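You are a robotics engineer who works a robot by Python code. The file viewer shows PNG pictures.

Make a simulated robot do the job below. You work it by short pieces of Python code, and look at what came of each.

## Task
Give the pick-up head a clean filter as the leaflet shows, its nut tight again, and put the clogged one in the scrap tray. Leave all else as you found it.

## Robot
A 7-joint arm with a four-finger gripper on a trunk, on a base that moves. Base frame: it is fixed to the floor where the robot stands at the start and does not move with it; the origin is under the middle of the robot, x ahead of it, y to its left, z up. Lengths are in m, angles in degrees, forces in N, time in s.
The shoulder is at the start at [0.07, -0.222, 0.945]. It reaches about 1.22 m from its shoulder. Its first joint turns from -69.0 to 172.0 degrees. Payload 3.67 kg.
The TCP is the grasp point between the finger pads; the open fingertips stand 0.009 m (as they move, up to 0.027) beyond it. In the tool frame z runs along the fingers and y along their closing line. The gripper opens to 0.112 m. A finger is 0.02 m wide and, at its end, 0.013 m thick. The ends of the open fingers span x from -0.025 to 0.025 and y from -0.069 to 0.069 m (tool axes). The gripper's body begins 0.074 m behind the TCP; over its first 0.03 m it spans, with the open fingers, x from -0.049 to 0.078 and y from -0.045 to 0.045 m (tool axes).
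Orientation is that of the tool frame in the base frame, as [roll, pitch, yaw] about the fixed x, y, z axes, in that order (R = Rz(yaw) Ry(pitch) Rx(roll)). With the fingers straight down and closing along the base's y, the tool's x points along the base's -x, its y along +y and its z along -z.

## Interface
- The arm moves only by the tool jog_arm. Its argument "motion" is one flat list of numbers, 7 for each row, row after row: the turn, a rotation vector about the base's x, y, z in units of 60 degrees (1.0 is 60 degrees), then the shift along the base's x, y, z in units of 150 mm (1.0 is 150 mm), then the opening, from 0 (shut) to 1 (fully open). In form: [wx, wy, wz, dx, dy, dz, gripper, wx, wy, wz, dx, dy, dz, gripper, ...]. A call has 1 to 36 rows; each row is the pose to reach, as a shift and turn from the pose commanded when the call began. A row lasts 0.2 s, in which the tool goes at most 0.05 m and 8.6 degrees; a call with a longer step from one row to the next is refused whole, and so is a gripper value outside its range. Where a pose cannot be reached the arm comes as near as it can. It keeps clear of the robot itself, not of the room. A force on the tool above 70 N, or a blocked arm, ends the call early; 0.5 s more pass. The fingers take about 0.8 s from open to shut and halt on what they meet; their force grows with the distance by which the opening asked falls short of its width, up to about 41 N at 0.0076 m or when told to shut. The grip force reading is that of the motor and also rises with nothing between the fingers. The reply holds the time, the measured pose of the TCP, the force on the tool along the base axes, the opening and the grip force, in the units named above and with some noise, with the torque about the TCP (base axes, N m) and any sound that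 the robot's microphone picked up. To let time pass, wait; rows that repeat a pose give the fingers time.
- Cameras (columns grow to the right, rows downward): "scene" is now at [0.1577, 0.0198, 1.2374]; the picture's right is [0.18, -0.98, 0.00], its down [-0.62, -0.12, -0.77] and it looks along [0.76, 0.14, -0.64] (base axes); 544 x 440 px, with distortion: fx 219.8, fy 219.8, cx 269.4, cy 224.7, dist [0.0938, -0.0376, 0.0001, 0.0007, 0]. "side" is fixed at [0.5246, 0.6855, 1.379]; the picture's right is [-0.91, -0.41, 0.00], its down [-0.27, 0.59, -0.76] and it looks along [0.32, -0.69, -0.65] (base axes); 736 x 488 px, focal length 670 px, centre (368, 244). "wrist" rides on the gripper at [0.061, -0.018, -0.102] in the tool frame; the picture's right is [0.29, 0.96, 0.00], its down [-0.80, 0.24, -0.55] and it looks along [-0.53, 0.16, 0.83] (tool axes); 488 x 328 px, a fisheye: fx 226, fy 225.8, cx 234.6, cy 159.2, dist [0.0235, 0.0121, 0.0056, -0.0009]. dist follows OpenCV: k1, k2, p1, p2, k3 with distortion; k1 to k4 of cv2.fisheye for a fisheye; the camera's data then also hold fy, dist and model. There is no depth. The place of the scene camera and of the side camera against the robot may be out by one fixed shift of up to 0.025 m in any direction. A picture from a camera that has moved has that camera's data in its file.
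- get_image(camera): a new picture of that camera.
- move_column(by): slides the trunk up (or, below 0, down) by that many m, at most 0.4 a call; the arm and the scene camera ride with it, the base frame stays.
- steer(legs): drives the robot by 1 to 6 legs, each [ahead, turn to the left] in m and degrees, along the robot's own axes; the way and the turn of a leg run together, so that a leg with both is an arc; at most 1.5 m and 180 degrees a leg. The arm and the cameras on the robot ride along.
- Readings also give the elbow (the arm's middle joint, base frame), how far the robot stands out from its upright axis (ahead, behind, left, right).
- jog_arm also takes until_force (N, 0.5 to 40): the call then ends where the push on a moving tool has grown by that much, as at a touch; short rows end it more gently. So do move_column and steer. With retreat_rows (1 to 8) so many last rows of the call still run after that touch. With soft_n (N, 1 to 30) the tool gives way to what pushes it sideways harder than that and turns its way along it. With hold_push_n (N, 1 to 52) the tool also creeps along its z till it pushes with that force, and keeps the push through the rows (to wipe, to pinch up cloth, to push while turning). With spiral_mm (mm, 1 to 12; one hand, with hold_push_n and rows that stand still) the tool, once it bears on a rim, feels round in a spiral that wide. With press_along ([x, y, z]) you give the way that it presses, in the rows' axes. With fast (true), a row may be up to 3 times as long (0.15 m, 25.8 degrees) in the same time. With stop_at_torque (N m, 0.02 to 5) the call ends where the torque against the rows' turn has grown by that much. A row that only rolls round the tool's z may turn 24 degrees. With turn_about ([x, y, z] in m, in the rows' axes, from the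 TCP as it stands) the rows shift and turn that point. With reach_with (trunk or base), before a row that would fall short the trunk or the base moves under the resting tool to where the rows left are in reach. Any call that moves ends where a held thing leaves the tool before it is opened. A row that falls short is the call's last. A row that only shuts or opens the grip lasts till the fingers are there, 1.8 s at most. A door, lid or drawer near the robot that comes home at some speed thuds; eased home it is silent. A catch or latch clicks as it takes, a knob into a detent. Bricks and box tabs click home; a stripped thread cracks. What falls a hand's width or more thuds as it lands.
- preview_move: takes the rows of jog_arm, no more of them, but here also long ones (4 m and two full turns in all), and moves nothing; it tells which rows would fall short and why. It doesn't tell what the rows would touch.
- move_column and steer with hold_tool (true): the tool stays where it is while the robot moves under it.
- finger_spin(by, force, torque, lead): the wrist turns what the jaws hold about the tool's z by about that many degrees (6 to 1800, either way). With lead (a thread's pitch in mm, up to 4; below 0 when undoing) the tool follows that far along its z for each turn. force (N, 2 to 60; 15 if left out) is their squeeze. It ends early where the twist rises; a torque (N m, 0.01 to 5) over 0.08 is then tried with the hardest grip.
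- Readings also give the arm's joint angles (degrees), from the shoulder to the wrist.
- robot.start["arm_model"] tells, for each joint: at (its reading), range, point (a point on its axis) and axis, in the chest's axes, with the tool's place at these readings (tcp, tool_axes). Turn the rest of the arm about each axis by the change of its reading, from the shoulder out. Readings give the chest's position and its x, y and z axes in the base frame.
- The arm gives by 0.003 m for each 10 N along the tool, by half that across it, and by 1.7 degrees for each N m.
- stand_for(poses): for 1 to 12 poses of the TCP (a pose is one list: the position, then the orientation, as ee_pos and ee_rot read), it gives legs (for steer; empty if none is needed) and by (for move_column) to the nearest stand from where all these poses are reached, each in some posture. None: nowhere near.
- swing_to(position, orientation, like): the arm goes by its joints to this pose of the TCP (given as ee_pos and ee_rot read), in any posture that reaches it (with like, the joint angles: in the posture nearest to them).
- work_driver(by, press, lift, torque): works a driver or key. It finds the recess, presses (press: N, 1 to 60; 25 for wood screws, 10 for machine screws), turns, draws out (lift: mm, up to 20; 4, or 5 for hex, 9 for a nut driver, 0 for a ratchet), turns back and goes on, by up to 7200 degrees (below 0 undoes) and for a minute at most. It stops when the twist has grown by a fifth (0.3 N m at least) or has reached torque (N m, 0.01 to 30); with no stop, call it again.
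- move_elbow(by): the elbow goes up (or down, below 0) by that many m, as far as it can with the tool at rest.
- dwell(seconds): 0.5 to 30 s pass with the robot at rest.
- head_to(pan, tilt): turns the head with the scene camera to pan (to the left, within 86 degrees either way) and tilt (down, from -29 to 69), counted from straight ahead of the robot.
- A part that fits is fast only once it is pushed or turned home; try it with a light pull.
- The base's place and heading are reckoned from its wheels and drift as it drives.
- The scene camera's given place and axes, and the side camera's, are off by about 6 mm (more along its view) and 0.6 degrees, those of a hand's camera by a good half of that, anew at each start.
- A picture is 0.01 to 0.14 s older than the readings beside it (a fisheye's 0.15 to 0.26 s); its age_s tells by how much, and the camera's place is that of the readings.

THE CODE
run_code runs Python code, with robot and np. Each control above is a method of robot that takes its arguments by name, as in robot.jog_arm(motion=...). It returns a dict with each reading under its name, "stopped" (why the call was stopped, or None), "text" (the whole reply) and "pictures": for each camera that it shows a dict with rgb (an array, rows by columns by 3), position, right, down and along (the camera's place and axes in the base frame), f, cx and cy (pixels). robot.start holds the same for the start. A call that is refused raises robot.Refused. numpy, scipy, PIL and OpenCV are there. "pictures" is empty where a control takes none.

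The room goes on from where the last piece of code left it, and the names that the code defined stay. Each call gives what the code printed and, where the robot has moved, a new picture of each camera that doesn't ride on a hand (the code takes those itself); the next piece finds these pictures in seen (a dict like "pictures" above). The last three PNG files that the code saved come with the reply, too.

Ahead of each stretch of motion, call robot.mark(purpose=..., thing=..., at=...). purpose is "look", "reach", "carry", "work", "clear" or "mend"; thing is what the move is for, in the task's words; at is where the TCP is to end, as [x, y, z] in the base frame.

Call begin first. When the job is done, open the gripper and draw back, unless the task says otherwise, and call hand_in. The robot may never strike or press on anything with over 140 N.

Request:
begin()

```text
The code runs in /workdir/runs/start0.
time_s: 0.0
ee_pos: [0.5161, 0.3729, 0.961]
ee_rot: [-179.9, 0.0, 180.0]
ft_force: [-0.5, -0.1, 1.2]
moment: [-0.01, -0.01, -0.01]
opening: 0.1121
gripper_force: 0.2
joint angles: [117.7, -8.5, 90.3, 86.4, 117.5, 88.0, -85.5]
elbow: [0.521, -0.1056, 1.1794]
trunk travel left (down, up): [-0.393, 0.447]
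robot x, y, heading: [-0.002, 0.0035, 0.2]
stands out: [0.613, 0.28, 0.451, 0.3]
chest position: [-0.0004, -0.0001, 0.9451]
chest axes: [[1.0, 0.0, -0.0002], [0.0, 1.0, 0.0], [0.0002, 0.0, 1.0]]
head pan, tilt: [10.5, 39.4]
at 0 s; pictures: scene, side
```

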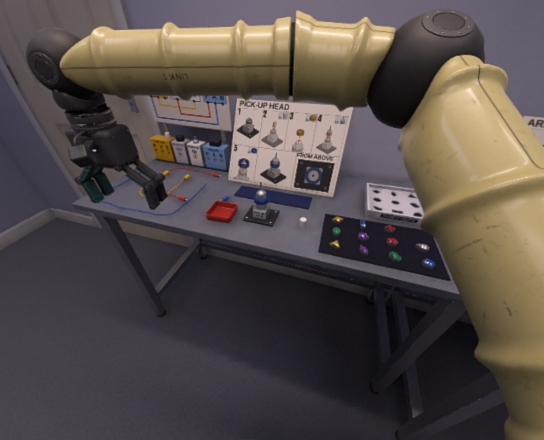

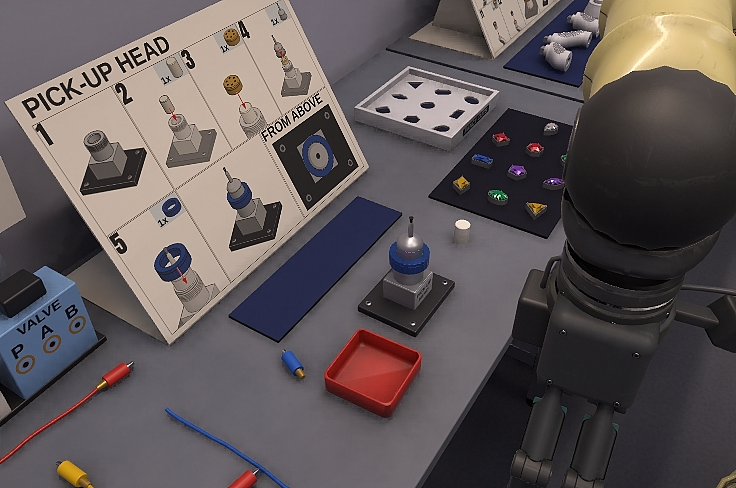

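```python
from PIL import Image
import cv2
print(robot.start.keys())
for k,v in robot.start.items():
    if k not in('pictures',): print(k, v)
P=robot.start['pictures']
for n,p in P.items():
    print(n,{k:v for k,v in p.items() if k!='rgb'})
def crop(p,box,s,name):
    rgb=p['rgb'] if isinstance(p,dict) else p
    im=Image.fromarray(np.asarray(rgb).astype(np.uint8)).crop(box)
    im=im.resize((int(im.width*s),int(im.height*s)),Image.BICUBIC); im.save(name)
crop(P['side'],(0,0,380,350),3.2,'a.png')
crop(P['side'],(310,180,500,430),4.5,'b.png')
crop(P['scene'],(190,90,370,240),6,'c.png')
```

```text
dict_keys(['stopped', 'text', 'time_s', 'ee_pos', 'ee_rot', 'ft_force', 'moment', 'opening', 'gripper_force', 'joint angles', 'elbow', 'trunk travel left (down, up)', 'robot x, y, heading', 'stands out', 'chest position', 'chest axes', 'head pan, tilt', 'pictures', 'arm_model'])
stopped None
text time_s: 0.0
ee_pos: [0.5161, 0.3729, 0.961]
ee_rot: [-179.9, 0.0, 180.0]
ft_force: [-0.5, -0.1, 1.2]
moment: [-0.01, -0.01, -0.01]
opening: 0.1121
gripper_force: 0.2
joint angles: [117.7, -8.5, 90.3, 86.4, 117.5, 88.0, -85.5]
elbow: [0.521, -0.1056, 1.1794]
trunk travel left (down, up): [-0.393, 0.447]
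robot x, y, heading: [-0.002, 0.0035, 0.2]
stands out: [0.613, 0.28, 0.451, 0.3]
chest position: [-0.0004, -0.0001, 0.9451]
chest axes: [[1.0, 0.0, -0.0002], [0.0, 1.0, 0.0], [0.0002, 0.0, 1.0]]
head pan, tilt: [10.5, 39.4]
time_s 0.0
ee_pos [0.5161, 0.3729, 0.961]
ee_rot [-179.9, 0.0, 180.0]
ft_force [-0.5, -0.1, 1.2]
moment [-0.01, -0.01, -0.01]
opening 0.1121
gripper_force 0.2
joint angles [117.7, -8.5, 90.3, 86.4, 117.5, 88.0, -85.5]
elbow [0.521, -0.1056, 1.1794]
trunk travel left (down, up) [-0.393, 0.447]
robot x, y, heading [-0.002, 0.0035, 0.2]
stands out [0.613, 0.28, 0.451, 0.3]
chest position [-0.0004, -0.0001, 0.9451]
chest axes [[1.0, 0.0, -0.0002], [0.0, 1.0, 0.0], [0.0002, 0.0, 1.0]]
head pan, tilt [10.5, 39.4]
arm_model {'at': [117.65, -8.52, 90.32, 86.42, 117.53, 87.98, -85.46], 'range': [[-66.0, 170.0], [-23.0, 147.0], [-147.0, 147.0], [2.0, 144.0], [-164.0, 164.0], [-115.0, 115.0], [-172.0, 172.0]], 'point': [[0.0698, -0.1362, 0.0001], [0.0698, -0.2215, 0.0001], [0.2065, -0.1984, 0.0717], [0.5204, -0.1083, 0.2365], [0.5406, 0.0479, 0.248], [0.5148, 0.3731, 0.2366], [0.5148, 0.3731, 0.1816]], 'axis': [[0.0, -1.0, 0.0], [0.4643, 0.0, -0.8857], [0.8759, 0.1482, 0.4591], [-0.4635, -0.0055, 0.8861], [-0.0789, 0.9963, -0.035], [-0.9969, -0.0789, -0.0003], [0.0003, 0.0002, -1.0]], 'slides': [False, False, False, False, False, False, False], 'tcp': [0.5149, 0.3731, 0.0151], 'tool_axes': [[-1.0, 0.0002, -0.0003], [0.0002, 1.0, 0.0002], [0.0003, 0.0002, -1.0]]}
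scene {'position': array([0.1577, 0.0198, 1.2374]), 'right': array([ 0.1822, -0.9833,  0.    ]), 'down': array([-0.6244, -0.1157, -0.7725]), 'along': array([ 0.7596,  0.1408, -0.635 ]), 'f': 219.8, 'cx': 269.4, 'cy': 224.7, 'fy': 219.8, 'dist': array([ 0.0938, -0.0376,  0.0001,  0.0007,  0.    ]), 'model': 'radial', 'age_s': 0.02}
wrist {'position': array([0.4526, 0.3551, 1.0602]), 'right': array([-2.883e-01,  9.576e-01,  4.000e-04]), 'down': array([0.7966, 0.2396, 0.5549]), 'along': array([ 0.5313,  0.1604, -0.8319]), 'f': 226.0, 'cx': 234.6, 'cy': 159.2, 'fy': 225.8, 'dist': array([ 0.0235,  0.0121,  0.0056, -0.0009]), 'model': 'fisheye', 'age_s': 0.23}
side {'position': array([0.5246, 0.6855, 1.379 ]), 'right': array([-0.91  , -0.4146,  0.    ]), 'down': array([-0.2683,  0.5889, -0.7624]), 'along': array([ 0.316 , -0.6938, -0.6472]), 'f': 670.4, 'cx': 368.0, 'cy': 244.0, 'age_s': 0.067}
at 0 s; pictures: a.png, b.png, c.png
```

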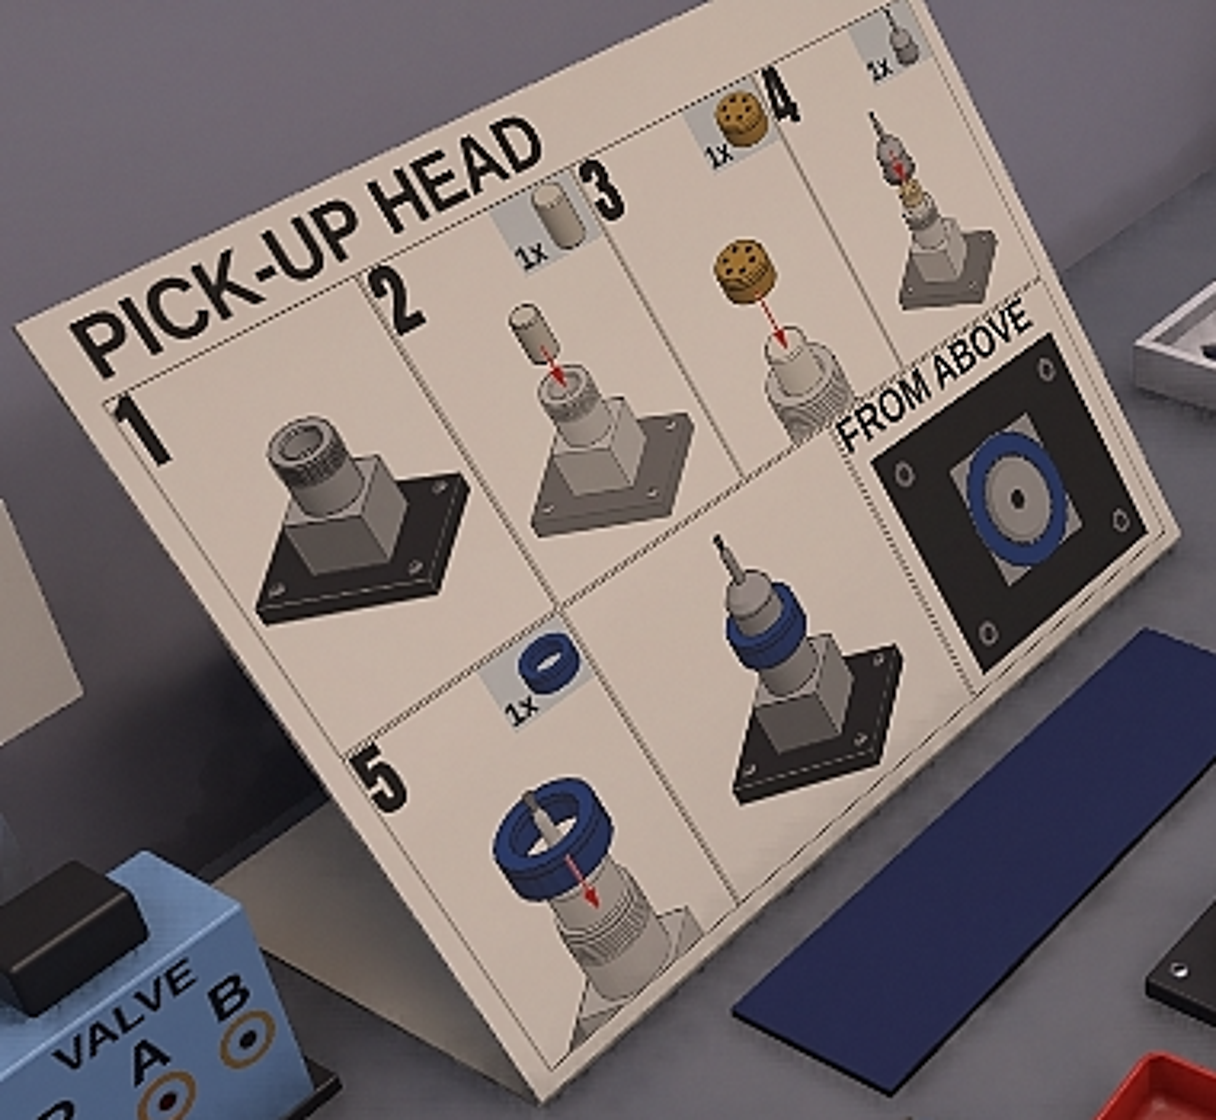

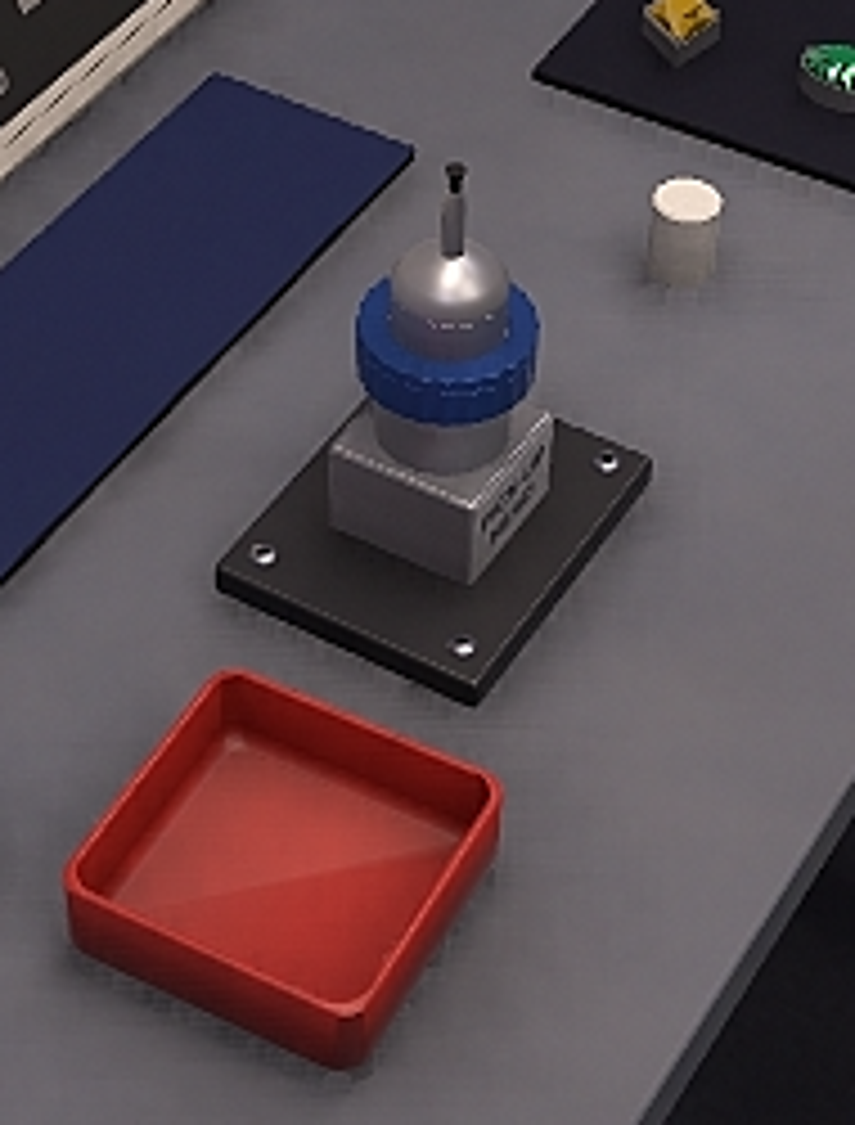

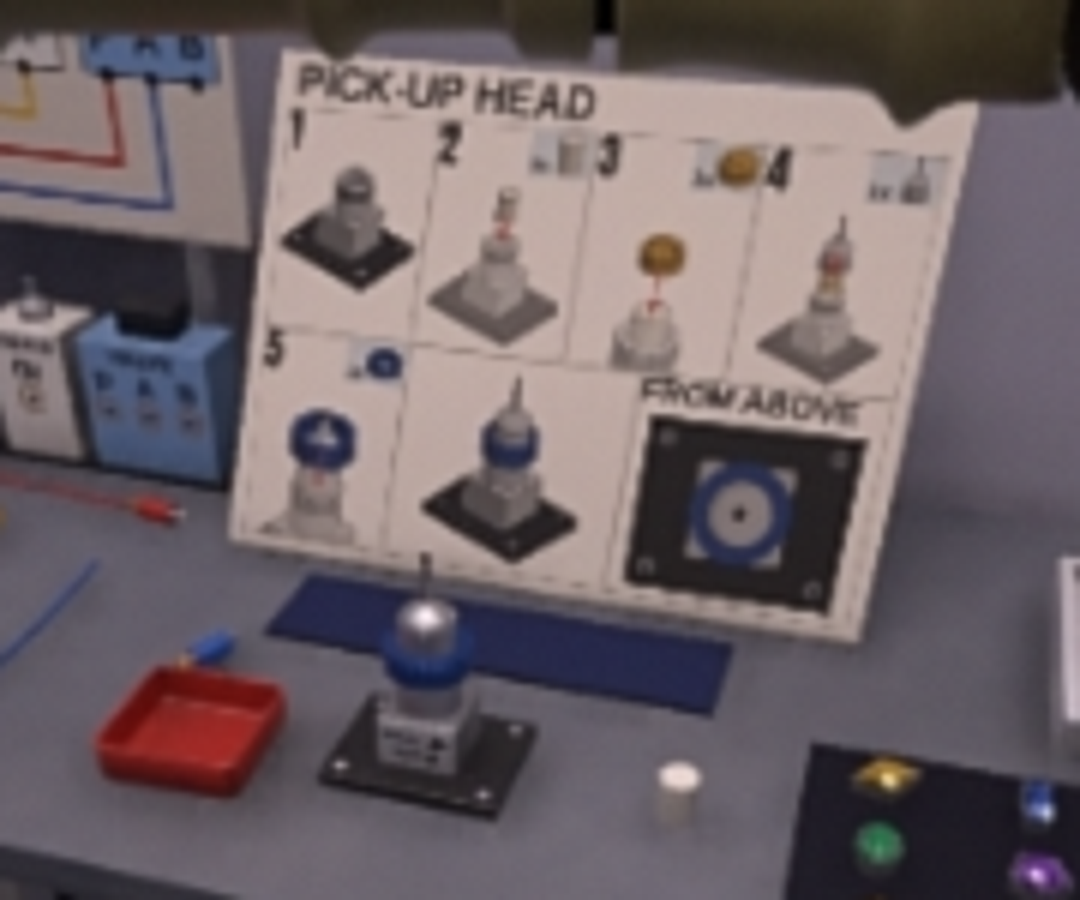

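```python
def getp(cam,n=1):
    ps=[robot.get_image(camera=cam) for i in range(n)]
    ps=[q['pictures'][cam] for q in ps]
    p=dict(ps[-1]); p['rgb']=np.mean([q['rgb'].astype(float) for q in ps],0).round().astype(np.uint8)
    return p
side0=getp('side',8); scene0=getp('scene',8); wr0=getp('wrist',4)
crop(side0,(140,0,330,170),6,'a.png')
crop(side0,(350,200,480,340),8,'b.png')
crop(wr0,(0,0,488,328),2.4,'c.png')
r=robot.get_image(camera='side'); print(r['text'])
```

```text
taken
at 0 s; pictures: a.png, b.png, c.png
```

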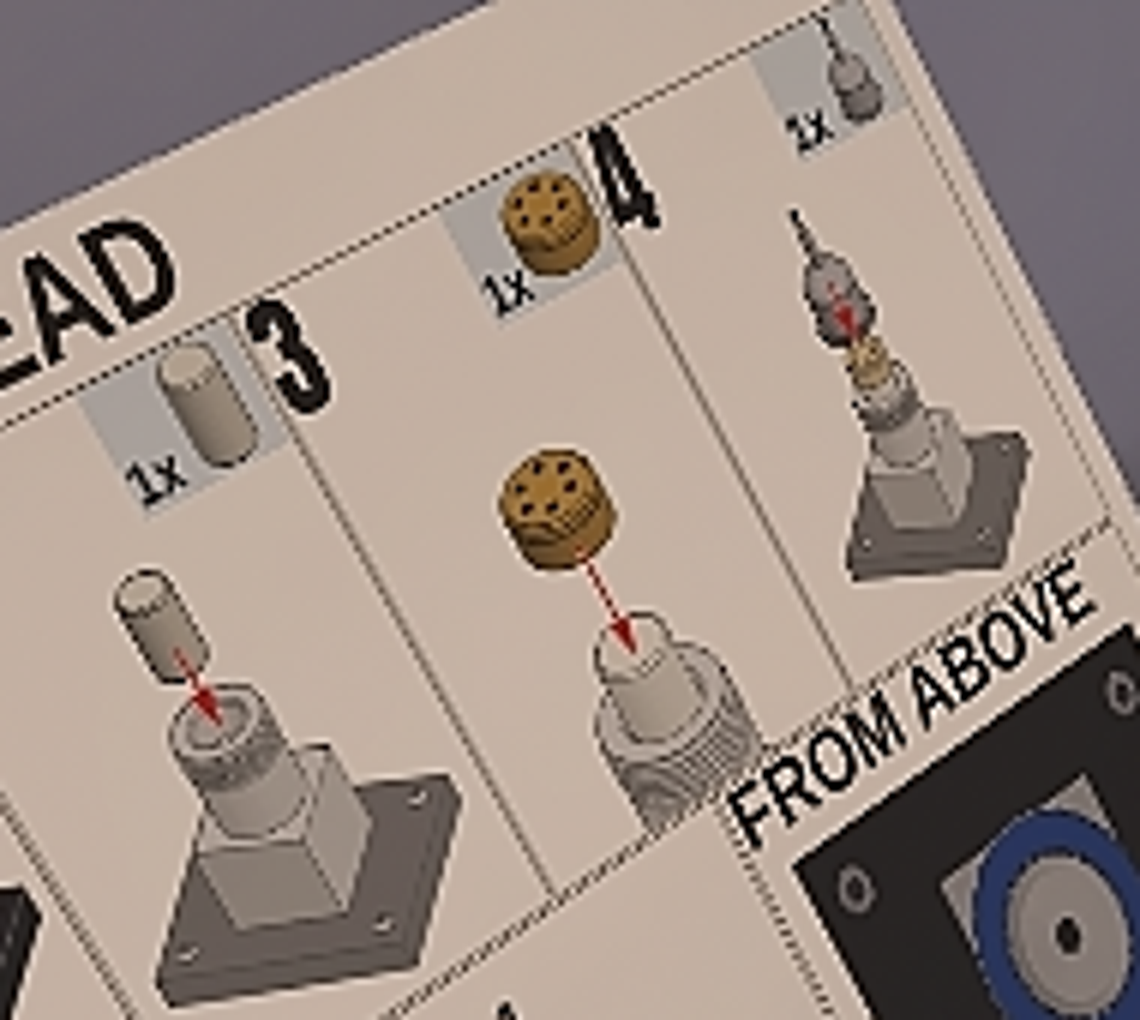

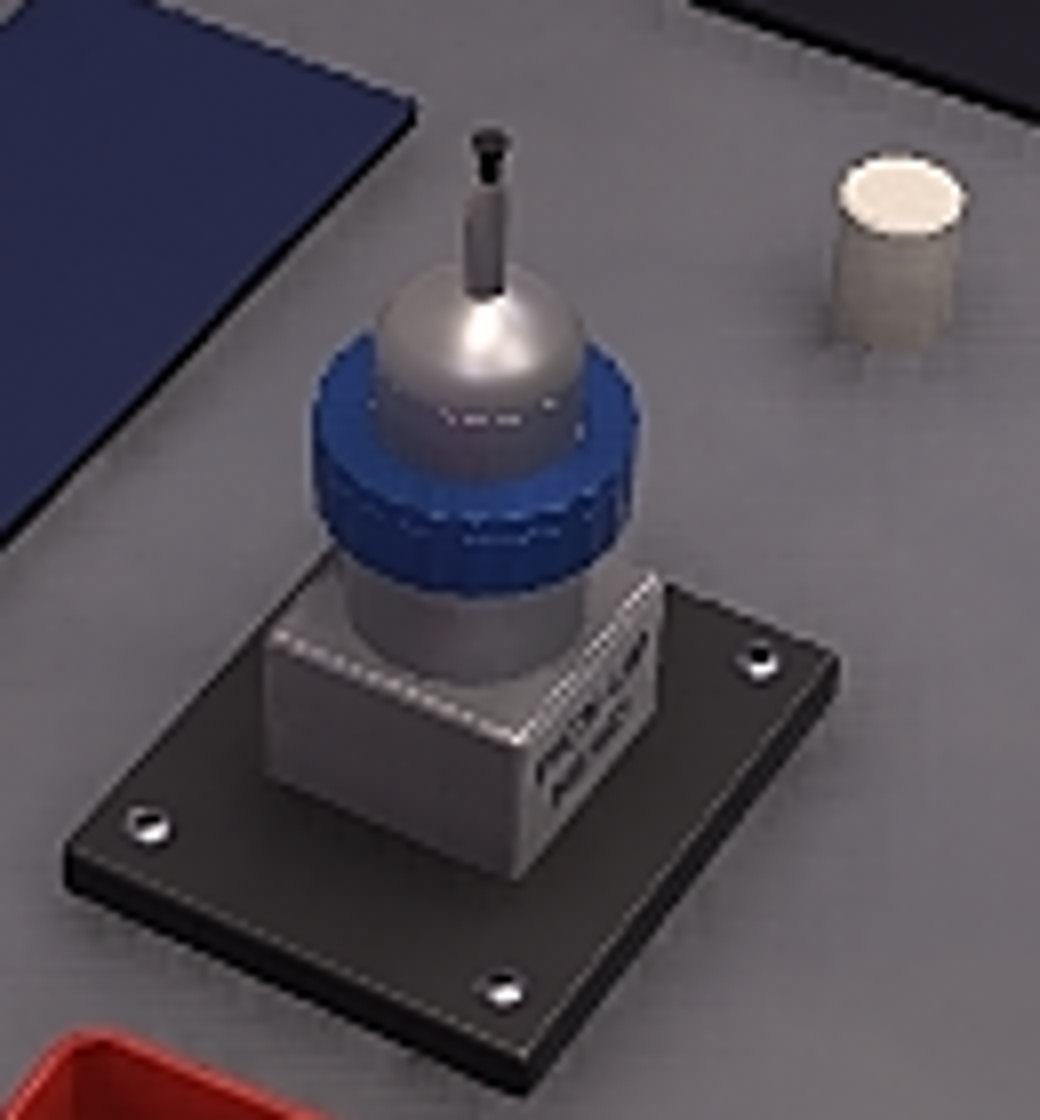

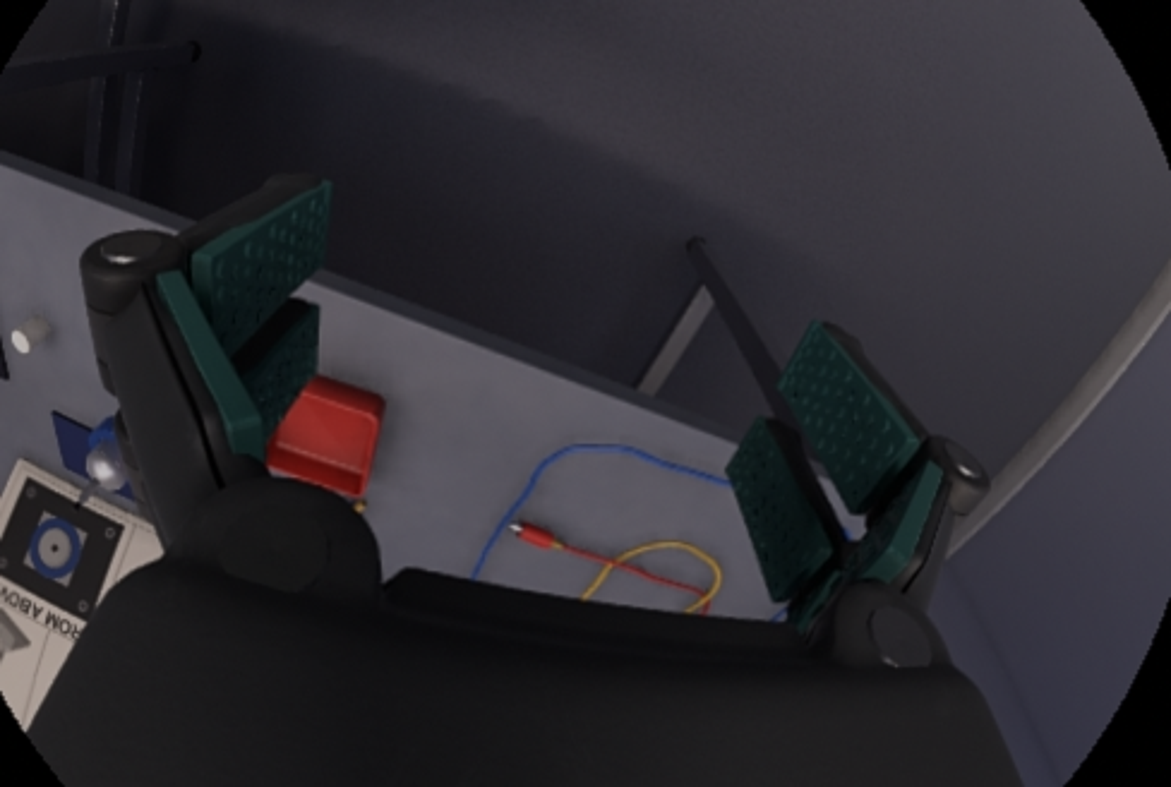

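```python
from scipy.spatial.transform import Rotation as Rot
from scipy.optimize import least_squares
from PIL import ImageDraw
np.set_printoptions(precision=4,suppress=True)
def KK(p): return np.array([[p['f'],0,p['cx']],[0,p.get('fy',p['f']),p['cy']],[0,0,1.]])
def RR(p):
    M=np.array([p['right'],p['down'],p['along']],float)
    u,s,vt=np.linalg.svd(M); return u@vt
def ray(p,uv):
    uv=np.array(uv,float).reshape(1,1,2); m=p.get('model')
    if m=='fisheye': x=cv2.fisheye.undistortPoints(uv,KK(p),np.array(p['dist'],float))[0,0]
    elif m=='radial': x=cv2.undistortPoints(uv,KK(p),np.array(p['dist'],float))[0,0]
    else: x=(uv[0,0]-[p['cx'],p['cy']])/p['f']
    d=RR(p).T@np.array([x[0],x[1],1]); return np.array(p['position'],float),d/np.linalg.norm(d)
def proj(p,X):
    X=np.atleast_2d(np.array(X,float)); c=(X-p['position'])@RR(p).T; m=p.get('model')
    if m=='fisheye': return cv2.fisheye.projectPoints(c.reshape(-1,1,3),np.zeros(3),np.zeros(3),KK(p),np.array(p['dist'],float))[0][:,0]
    if m=='radial': return cv2.projectPoints(c.reshape(-1,1,3),np.zeros(3),np.zeros(3),KK(p),np.array(p['dist'],float))[0][:,0]
    return c[:,:2]/c[:,2:]*p['f']+[p['cx'],p['cy']]
def tri(*obs):
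    A=np.zeros((3,3));b=np.zeros(3);rs=[ray(p,uv) for p,uv in obs]
    for o,d in rs:
        M=np.eye(3)-np.outer(d,d);A+=M;b+=M@o
    X=np.linalg.solve(A,b)
    return X,[round(float(np.linalg.norm(np.cross(X-o,d))),4) for o,d in rs]
def onz(p,uv,z):
    o,d=ray(p,uv); return o+d*(z-o[2])/d[2]
def gcrop(p,box,s,name,step=10,pts=None,curves=None):
    rgb=p['rgb']
    im=Image.fromarray(np.asarray(rgb).astype(np.uint8)).crop(box)
    im=im.resize((int(im.width*s),int(im.height*s)),Image.BICUBIC); d=ImageDraw.Draw(im)
    f=lambda u,v:((u-box[0]+.5)*s,(v-box[1]+.5)*s)
    if step:
        for u in range(-(-box[0]//step)*step,box[2],step):
            x=f(u,0)[0]; d.line([x,0,x,8],fill='yellow'); d.text((x+2,8),str(u),fill='yellow')
        for v in range(-(-box[1]//step)*step,box[3],step):
            y=f(0,v)[1]; d.line([0,y,8,y],fill='yellow'); d.text((10,y-5),str(v),fill='yellow')
    if pts is not None:
        for u,v in pts:
            x,y=f(u,v); d.line([x-5,y,x+5,y],fill='lime'); d.line([x,y-5,x,y+5],fill='lime')
    if curves is not None:
        for c in curves:
            for u,v in c:
                x,y=f(u,v); d.ellipse([x-1,y-1,x+1,y+1],fill='lime')
    im.save(name)
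sd=lambda x,y:(350+x/8-.5,200+y/8-.5)
sc=lambda x,y:(190+x/6-.5,90+y/6-.5)
sb=lambda x,y:(310+x/4.5-.5,180+y/4.5-.5)
sa=lambda x,y:(x/3.2-.5,y/3.2-.5)
wc=lambda x,y:(x/2.4-.5,y/2.4-.5)
feat={'tip':(sd(490,142),sc(426,558)),'filt':(sd(901,195),sc(680,775)),
'scrFL':(sd(502,988),sc(341,765)),'scrFR':(sd(759,658),sc(484,795)),
'matFR':(sd(415,100),sc(714,712)),'matBL':(sa(735,1012),sc(310,576)),'matFL':(sa(890,1088),sc(267,630)),'matBR':(sa(1145,628),sc(732,645)),
'leafL':(sa(541,1103),sc(229,540)),'leafR':(sa(1181,535),sc(862,640)),'leafTL':(sa(14,326),sc(283,50))}
for k,(a,b) in feat.items(): print(k,*tri((side0,a),(scene0,b)))
print(tri((side0,feat['filt'][0]),(wr0,wc(23,339))),tri((scene0,feat['filt'][1]),(wr0,wc(23,339))))
print(tri((side0,feat['leafR'][0]),(wr0,wc(20,459))),tri((scene0,feat['leafR'][1]),(wr0,wc(20,459))))
```

```text
tip [0.7175 0.1477 0.9287] [0.004, 0.004]
filt [0.6943 0.0149 0.8316] [0.0033, 0.0033]
scrFL [0.6928 0.1911 0.8152] [0.0041, 0.0041]
scrFR [0.6823 0.1121 0.8151] [0.0044, 0.0044]
matFR [ 0.7851 -0.0005  0.8102] [0.0041, 0.0041]
matBL [0.8906 0.2654 0.8113] [0.0045, 0.0045]
matFL [0.8218 0.2729 0.8109] [0.0041, 0.0041]
matBR [ 0.8558 -0.0076  0.8115] [0.0043, 0.0043]
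leafL [0.9256 0.3313 0.813 ] [0.0052, 0.0052]
leafR [ 0.873  -0.083   0.8114] [0.0032, 0.0032]
leafTL [1.0705 0.3122 1.0709] [0.0027, 0.0027]
(array([ 0.7077, -0.024 ,  0.7954]), [0.0064, 0.0064]) (array([0.6869, 0.0175, 0.8242]), [0.0075, 0.0075])
(array([ 0.8946, -0.1226,  0.779 ]), [0.0058, 0.0058]) (array([ 0.8639, -0.0809,  0.8044]), [0.0078, 0.0078])
at 0 s; pictures: none, as the robot has not moved
```

```python
def Rof(e): return Rot.from_euler('xyz',e,degrees=True)
RD=Rof([180,0,180])
def Ryaw(a): return Rot.from_euler('z',a,degrees=True)*RD
S={'p':np.array(robot.start['ee_pos']),'R':Rof(robot.start['ee_rot']),'g':1.0,'last':robot.start}
def brief(r):
    print('t',r['time_s'],'pos',r['ee_pos'],'rot',r['ee_rot'],'F',r['ft_force'],'M',r['moment'],'op',r['opening'],'gf',r['gripper_force'],'stop',r['stopped'])
def mkrows(way,v=0.2,w=38,ease=True,nmin=1):
    # way: list of (pos,R,g); smooth timing along the polyline
    pts=[(S['p'],S['R'],S['g'])]
    for p,R,g in way:
        a=pts[-1]; pts.append((a[0] if p is None else np.array(p,float),a[1] if R is None else R,a[2] if g is None else g))
    T=[max(np.linalg.norm(b[0]-a[0])/v,np.degrees((b[1]*a[1].inv()).magnitude())/w,1e-3) for a,b in zip(pts,pts[1:])]
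    C=np.r_[0,np.cumsum(T)]
    n=max(nmin,int(np.ceil(C[-1]/0.2+(1 if ease else 0))))
    wt=np.ones(n)
    if ease and n>2: wt[0]=wt[-1]=.5
    ts=np.cumsum(wt)/wt.sum()*C[-1]; rows=[]
    for t in ts:
        i=min(np.searchsorted(C,t,side='left')-1,len(T)-1); i=max(i,0); s=min(1,(t-C[i])/T[i]); a,b=pts[i],pts[i+1]
        p=a[0]+(b[0]-a[0])*s; R=Rot.from_rotvec((b[1]*a[1].inv()).as_rotvec()*s)*a[1]; g=a[2]+(b[2]-a[2])*s
        rows.append(list(np.degrees((R*S['R'].inv()).as_rotvec())/60)+list((p-S['p'])/.15)+[float(np.clip(g,0,1))])
    return rows,pts[-1]
def go(way,v=0.2,w=38,hold=0,ease=True,nmin=1,**kw):
    rows,end=mkrows(way,v,w,ease,nmin); rows+= [rows[-1]]*hold
    r=robot.jog_arm(motion=[float(x) for q in rows for x in q],**kw)
    S['p'],S['R'],S['g']=end; S['last']=r
    if r['stopped']: S['p']=np.array(r['ee_pos']); print(r['text'])
    else: brief(r)
    return r
G=lambda w:w/0.112
W=[]
def wrist(n=4,tag=''):
    p=getp('wrist',n); p['ee_pos']=np.array(S['last']['ee_pos']); p['ee_rot']=np.array(S['last']['ee_rot']); p['tag']=tag; p['op']=S['last']['opening']; W.append(p); return p
wr0['ee_pos']=np.array(robot.start['ee_pos']); wr0['ee_rot']=np.array(robot.start['ee_rot']); W.append(wr0)
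rows,_=mkrows([([0.71,0.145,0.97],RD,1),([0.71,0.145,0.87],RD,1),([0.71,0.145,0.97],RD,1),([0.85,0.23,0.83],RD,1)])
print(robot.preview_move(motion=[float(x) for q in rows for x in q])['text'])
robot.mark(purpose='reach',thing='nut of the pick-up head',at=[0.71,0.145,0.88])
r=go([([0.655,0.185,0.985],RD,1.0)])
print(r['text'],r['pictures'].keys())
w1=wrist(); crop(w1,(0,0,488,328),2.4,'a.png')
```

```text
every row is in reach
t 1.9 pos [0.6532, 0.1851, 0.984] rot [180.0, -0.1, 180.0] F [-0.8, -0.4, -0.2] M [-0.01, 0.01, 0.01] op 0.1121 gf 0.1 stop None
time_s: 1.9
ee_pos: [0.6532, 0.1851, 0.984]
ee_rot: [180.0, -0.1, 180.0]
ft_force: [-0.8, -0.4, -0.2]
moment: [-0.01, 0.01, 0.01]
opening: 0.1121
gripper_force: 0.1
joint angles: [115.3, 10.6, 88.4, 90.5, 115.0, 92.8, -99.9]
elbow: [0.539, -0.2813, 1.1652]
joints allow a turn about the tool's z of: [300.0, -70.0]
trunk travel left (down, up): [-0.393, 0.447]
robot x, y, heading: [-0.002, 0.0035, 0.2]
stands out: [0.703, 0.28, 0.3, 0.351]
chest position: [-0.0004, -0.0002, 0.9451]
chest axes: [[1.0, 0.0001, -0.0002], [-0.0001, 1.0, 0.0], [0.0002, 0.0, 1.0]]
head pan, tilt: [10.5, 39.4] dict_keys([])
at 2 s; pictures: scene, side, a.png
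```

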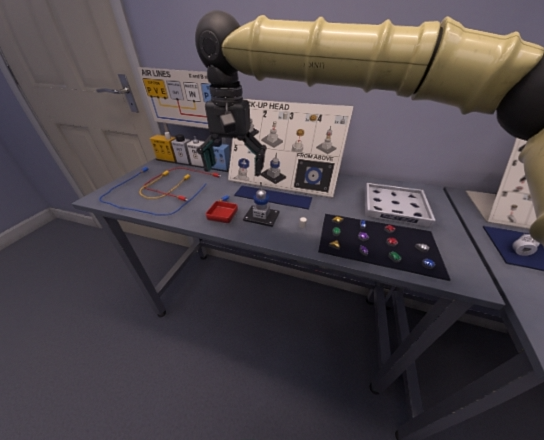

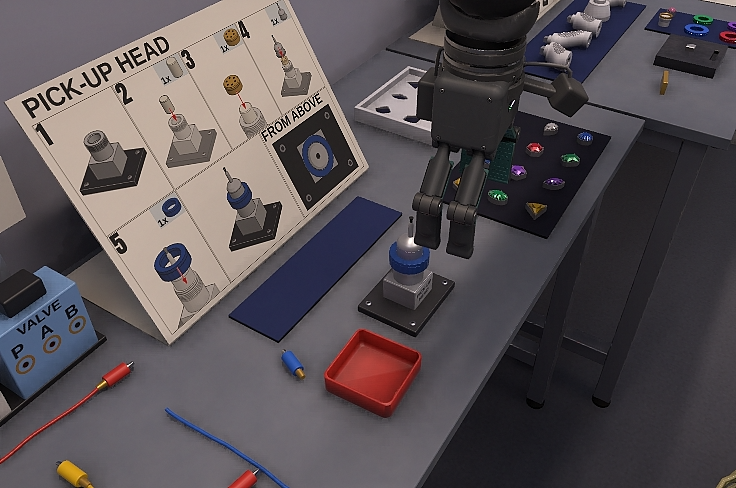

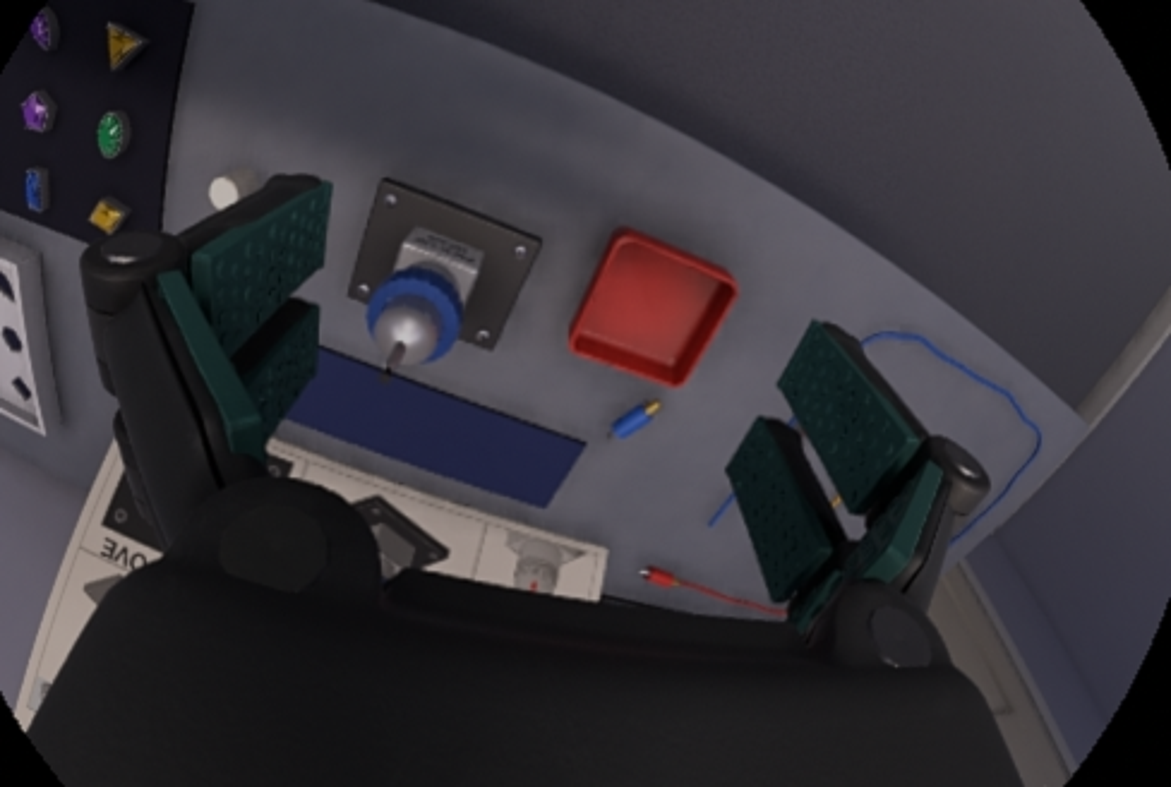

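```python
side1=getp('side',4); scene1=getp('scene',4)
f1={'tip':wc(384,377),'filt':wc(223,192),'scrFL':wc(520,251),'scrFR':wc(390,199),'scrBL':wc(483,335),'scrBR':wc(363,289),'matFL':wc(586,443),'matBL':wc(546,507),'leafL':wc(608,547)}
for k in f1:
    if k in feat: print(k,tri((w1,f1[k]),(side0,feat[k][0])),tri((w1,f1[k]),(scene0,feat[k][1])))
print(tri((w1,f1['filt']),(wr0,wc(23,339))),tri((w1,f1['tip']),(wr0,wc(78,505))))
print(tri((w1,wc(643,572)),(side0,(132,364))))
gcrop(w1,(130,60,250,180),9,'a.png')
gcrop(wr0,(0,110,180,230),6,'b.png')
gcrop(scene0,(200,170,320,240),9,'c.png')
print(w1['position'],w1['ee_pos'])
```

```text
tip (array([0.7217, 0.1309, 0.9153]), [0.0048, 0.0048]) (array([0.6942, 0.1411, 0.9404]), [0.004, 0.004])
filt (array([0.6944, 0.006 , 0.8259]), [0.004, 0.004]) (array([0.6852, 0.0153, 0.8362]), [0.0015, 0.0015])
scrFL (array([0.6982, 0.1737, 0.7991]), [0.0028, 0.0028]) (array([0.6827, 0.1814, 0.8225]), [0.0088, 0.0088])
scrFR (array([0.6855, 0.0975, 0.8046]), [0.0032, 0.0032]) (array([0.6734, 0.1076, 0.8215]), [0.006, 0.006])
matFL (array([0.8323, 0.2549, 0.787 ]), [0.0055, 0.0055]) (array([0.7856, 0.251 , 0.8326]), [0.0101, 0.0101])
matBL (array([0.9065, 0.2454, 0.7855]), [0.0049, 0.0049]) (array([0.8315, 0.2382, 0.8457]), [0.0097, 0.0097])
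leafL (array([0.9451, 0.3123, 0.7835]), [0.0061, 0.0061]) (array([0.8582, 0.2933, 0.8478]), [0.0129, 0.0129])
(array([ 0.7011, -0.0094,  0.7983]), [0.0003, 0.0003]) (array([0.7269, 0.1289, 0.8992]), [0.0009, 0.0009])
(array([0.9639, 0.3542, 0.7877]), [0.004, 0.004])
[0.5902 0.1672 1.0856] [0.6532 0.1851 0.984 ]
at 2 s; pictures: a.png, b.png, c.png
```

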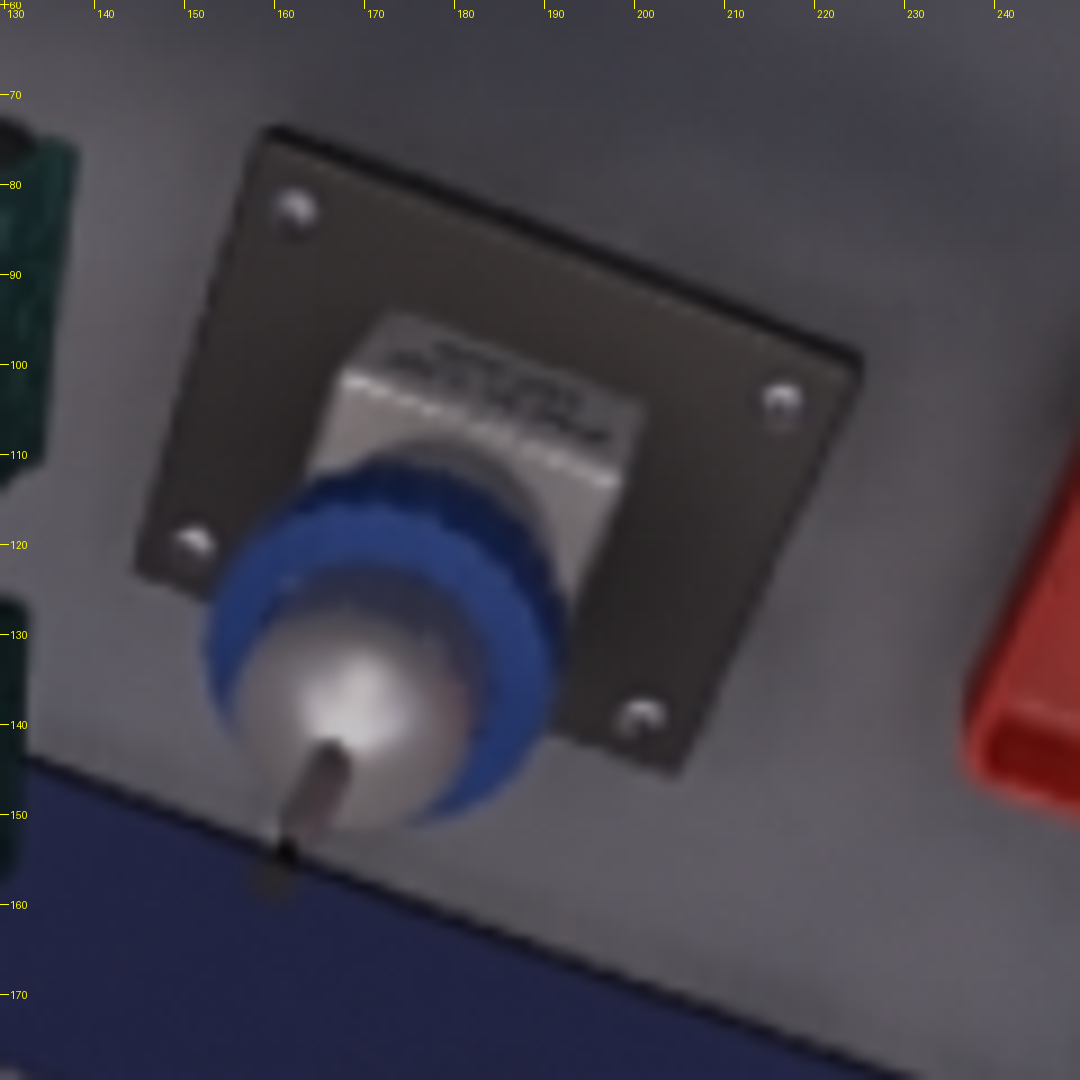

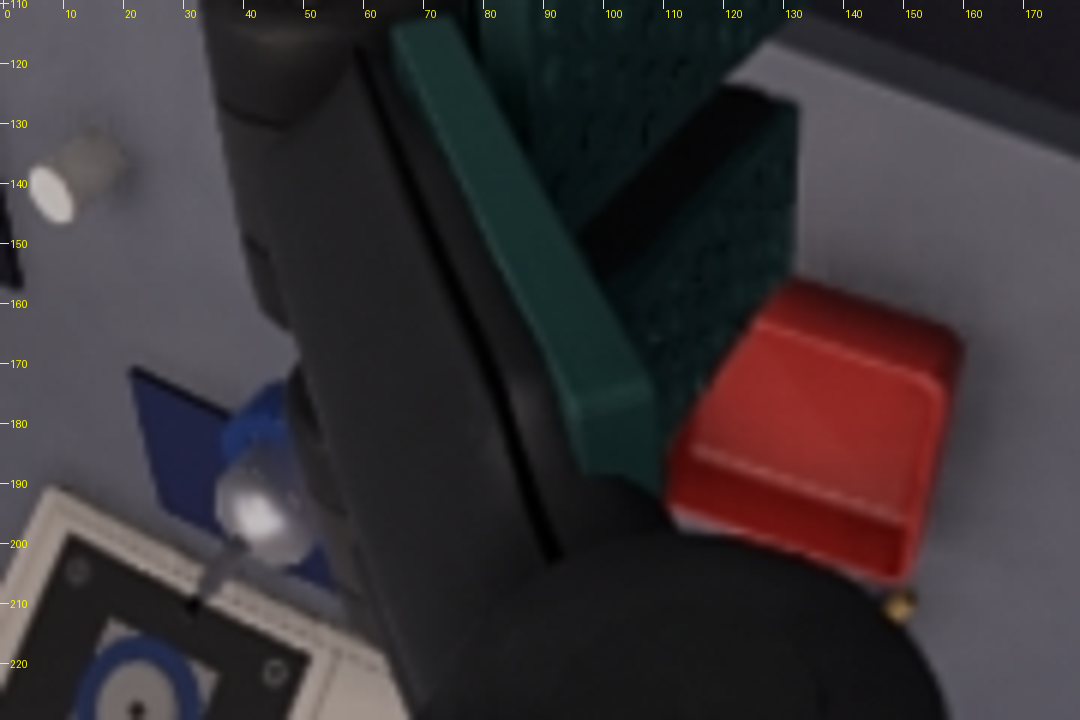

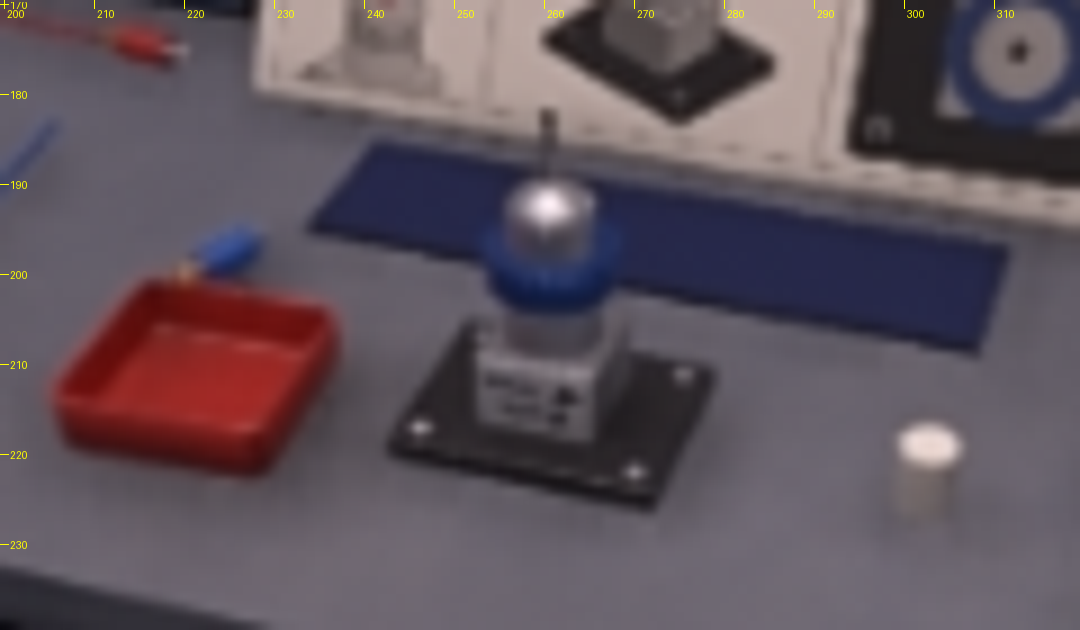

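```python
robot.mark(purpose='reach',thing='nut of the pick-up head',at=[0.725,0.128,0.86])
r=go([([0.725,0.128,0.95],Ryaw(-45),G(0.076))],hold=1)
print(r['text'])
w2=wrist(); crop(w2,(0,0,488,328),2.4,'a.png')
side2=getp('side',4); scene2=getp('scene',4)
gcrop(side2,(320,60,520,340),4,'b.png')
```

```text
t 3.7 pos [0.7229, 0.1284, 0.9499] rot [180.0, -0.4, 135.1] F [0.0, 0.2, 0.1] M [-0.01, -0.01, 0.03] op 0.0758 gf 0.2 stop None
time_s: 3.7
ee_pos: [0.7229, 0.1284, 0.9499]
ee_rot: [180.0, -0.4, 135.1]
ft_force: [0.0, 0.2, 0.1]
moment: [-0.01, -0.01, 0.03]
opening: 0.0758
gripper_force: 0.2
joint angles: [116.3, 14.3, 80.2, 87.3, 115.8, 88.3, -64.7]
elbow: [0.5311, -0.3138, 1.1653]
joints allow a turn about the tool's z of: [260.0, -110.0]
trunk travel left (down, up): [-0.393, 0.447]
robot x, y, heading: [-0.002, 0.0035, 0.2]
stands out: [0.781, 0.28, 0.3, 0.396]
chest position: [-0.0004, -0.0003, 0.9451]
chest axes: [[1.0, 0.0, -0.0003], [0.0, 1.0, 0.0002], [0.0003, -0.0002, 1.0]]
head pan, tilt: [10.5, 39.4]
at 4 s; pictures: scene, side, a.png, b.png
```

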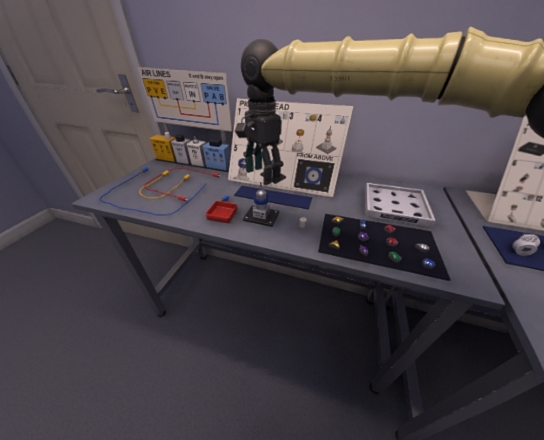

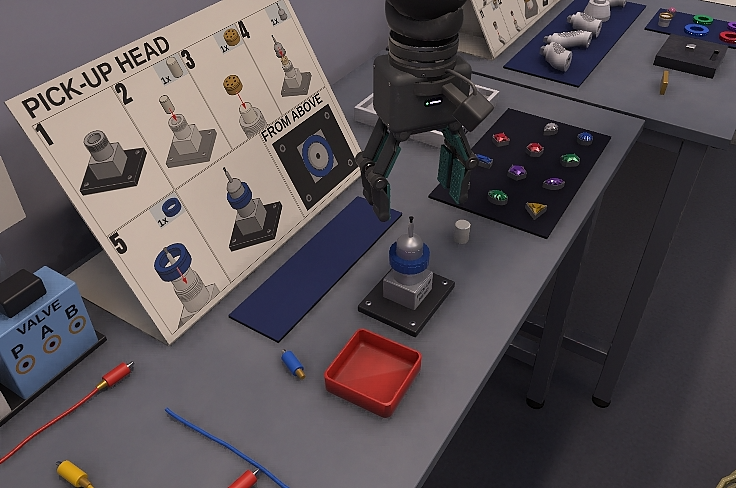

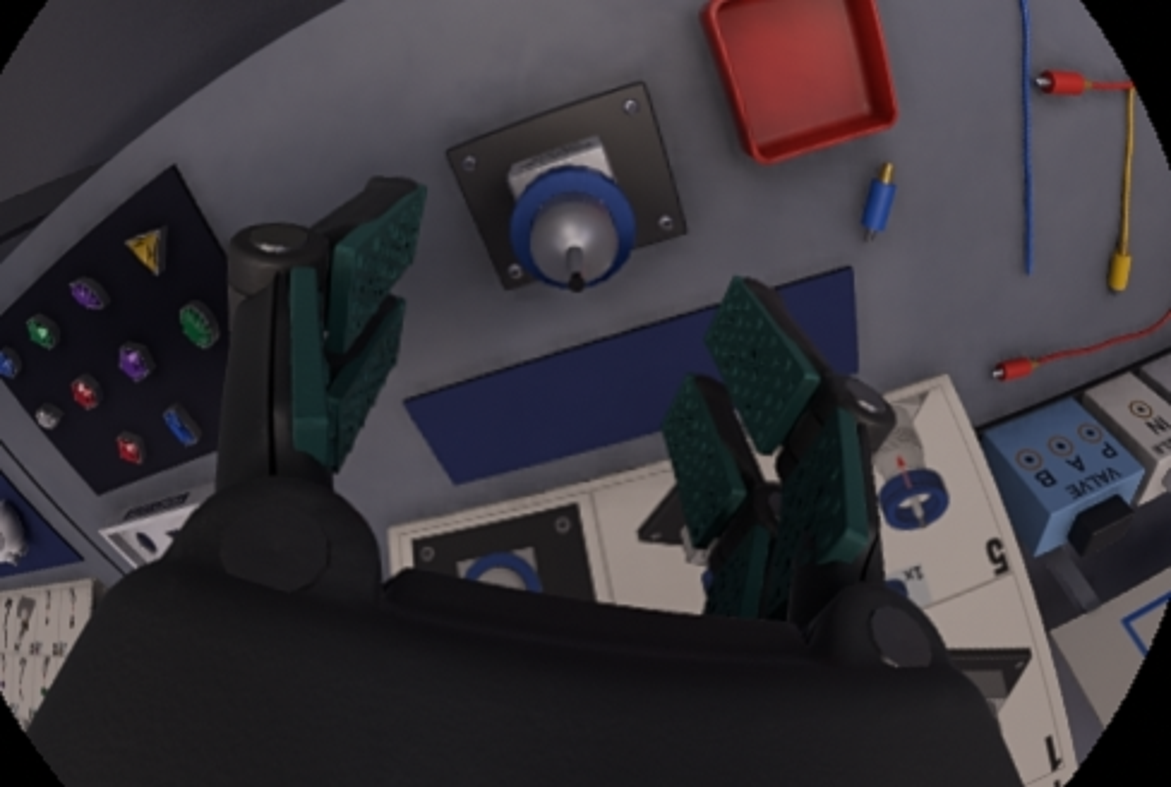

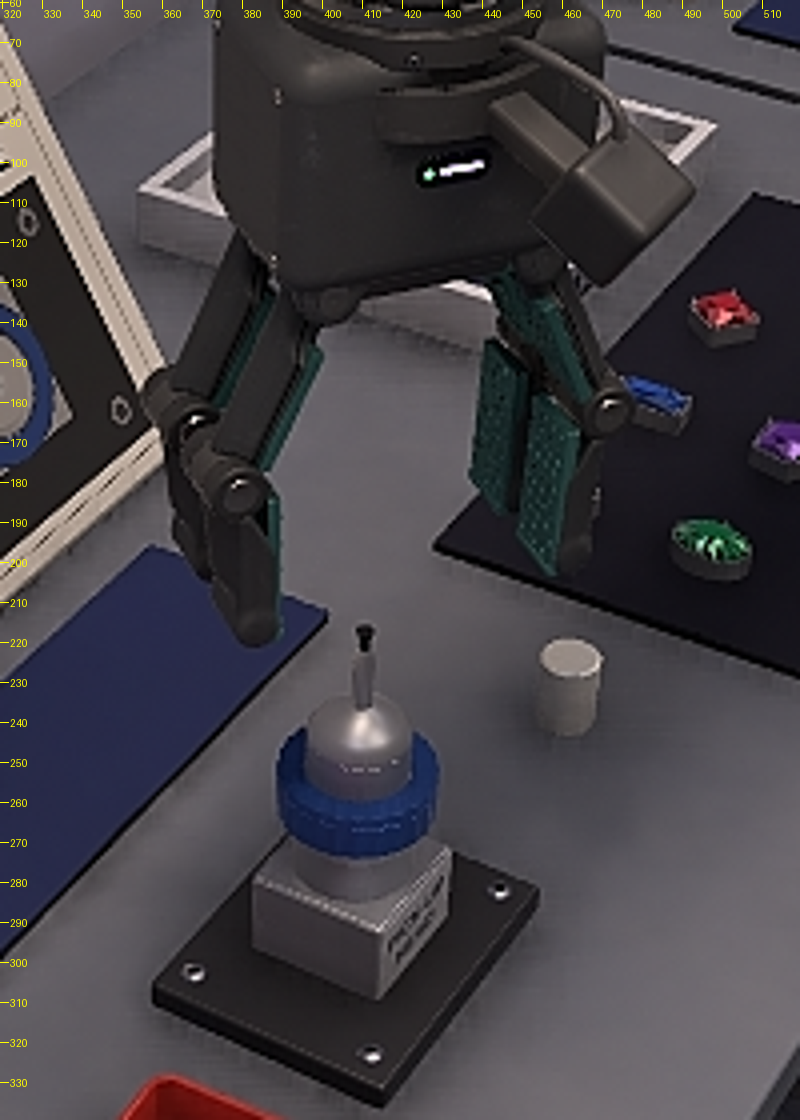

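```python
ps=[robot.get_image(camera='wrist') for i in range(12)]
print(ps[0].keys())
A=np.array([np.r_[q['pictures']['wrist']['position'],q['pictures']['wrist']['along']] for q in ps]); print(A)
for p in W:
    R=Rof(p['ee_rot']); print(R.inv().apply(p['position']-p['ee_pos']), R.inv().apply(RR(p)).ravel())
gcrop(w2,(170,20,300,135),8,'a.png')
gcrop(w2,(100,60,380,250),4.5,'b.png')
gcrop(side2,(345,120,485,235),8,'c.png')
```

```text
dict_keys(['stopped', 'text', 'taken', 'pictures'])
[[ 0.6661  0.1578  1.0506  0.4876 -0.2577 -0.8342]
 [ 0.6661  0.1578  1.0506  0.4876 -0.2577 -0.8342]
 [ 0.6661  0.1578  1.0506  0.4876 -0.2577 -0.8342]
 [ 0.6661  0.1578  1.0506  0.4876 -0.2577 -0.8342]
 [ 0.6661  0.1578  1.0506  0.4876 -0.2577 -0.8342]
 [ 0.6661  0.1578  1.0506  0.4876 -0.2577 -0.8342]
 [ 0.6661  0.1578  1.0506  0.4876 -0.2577 -0.8342]
 [ 0.6661  0.1578  1.0506  0.4876 -0.2577 -0.8342]
 [ 0.6661  0.1578  1.0506  0.4876 -0.2577 -0.8342]
 [ 0.6661  0.1578  1.0506  0.4876 -0.2577 -0.8342]
 [ 0.6661  0.1578  1.0506  0.4876 -0.2577 -0.8342]
 [ 0.6661  0.1578  1.0506  0.4876 -0.2577 -0.8342]]
[ 0.0635 -0.018  -0.0992] [ 0.2883  0.9575 -0.0021 -0.7966  0.2386 -0.5554 -0.5313  0.1618  0.8316]
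[ 0.0632 -0.0179 -0.1015] [ 0.2882  0.9576 -0.002  -0.7963  0.2384 -0.556  -0.5319  0.1618  0.8312]
[ 0.0617 -0.0193 -0.1003] [ 0.2882  0.9576 -0.0013 -0.7954  0.2387 -0.5571 -0.5331  0.1616  0.8305]
at 4 s; pictures: a.png, b.png, c.png
```

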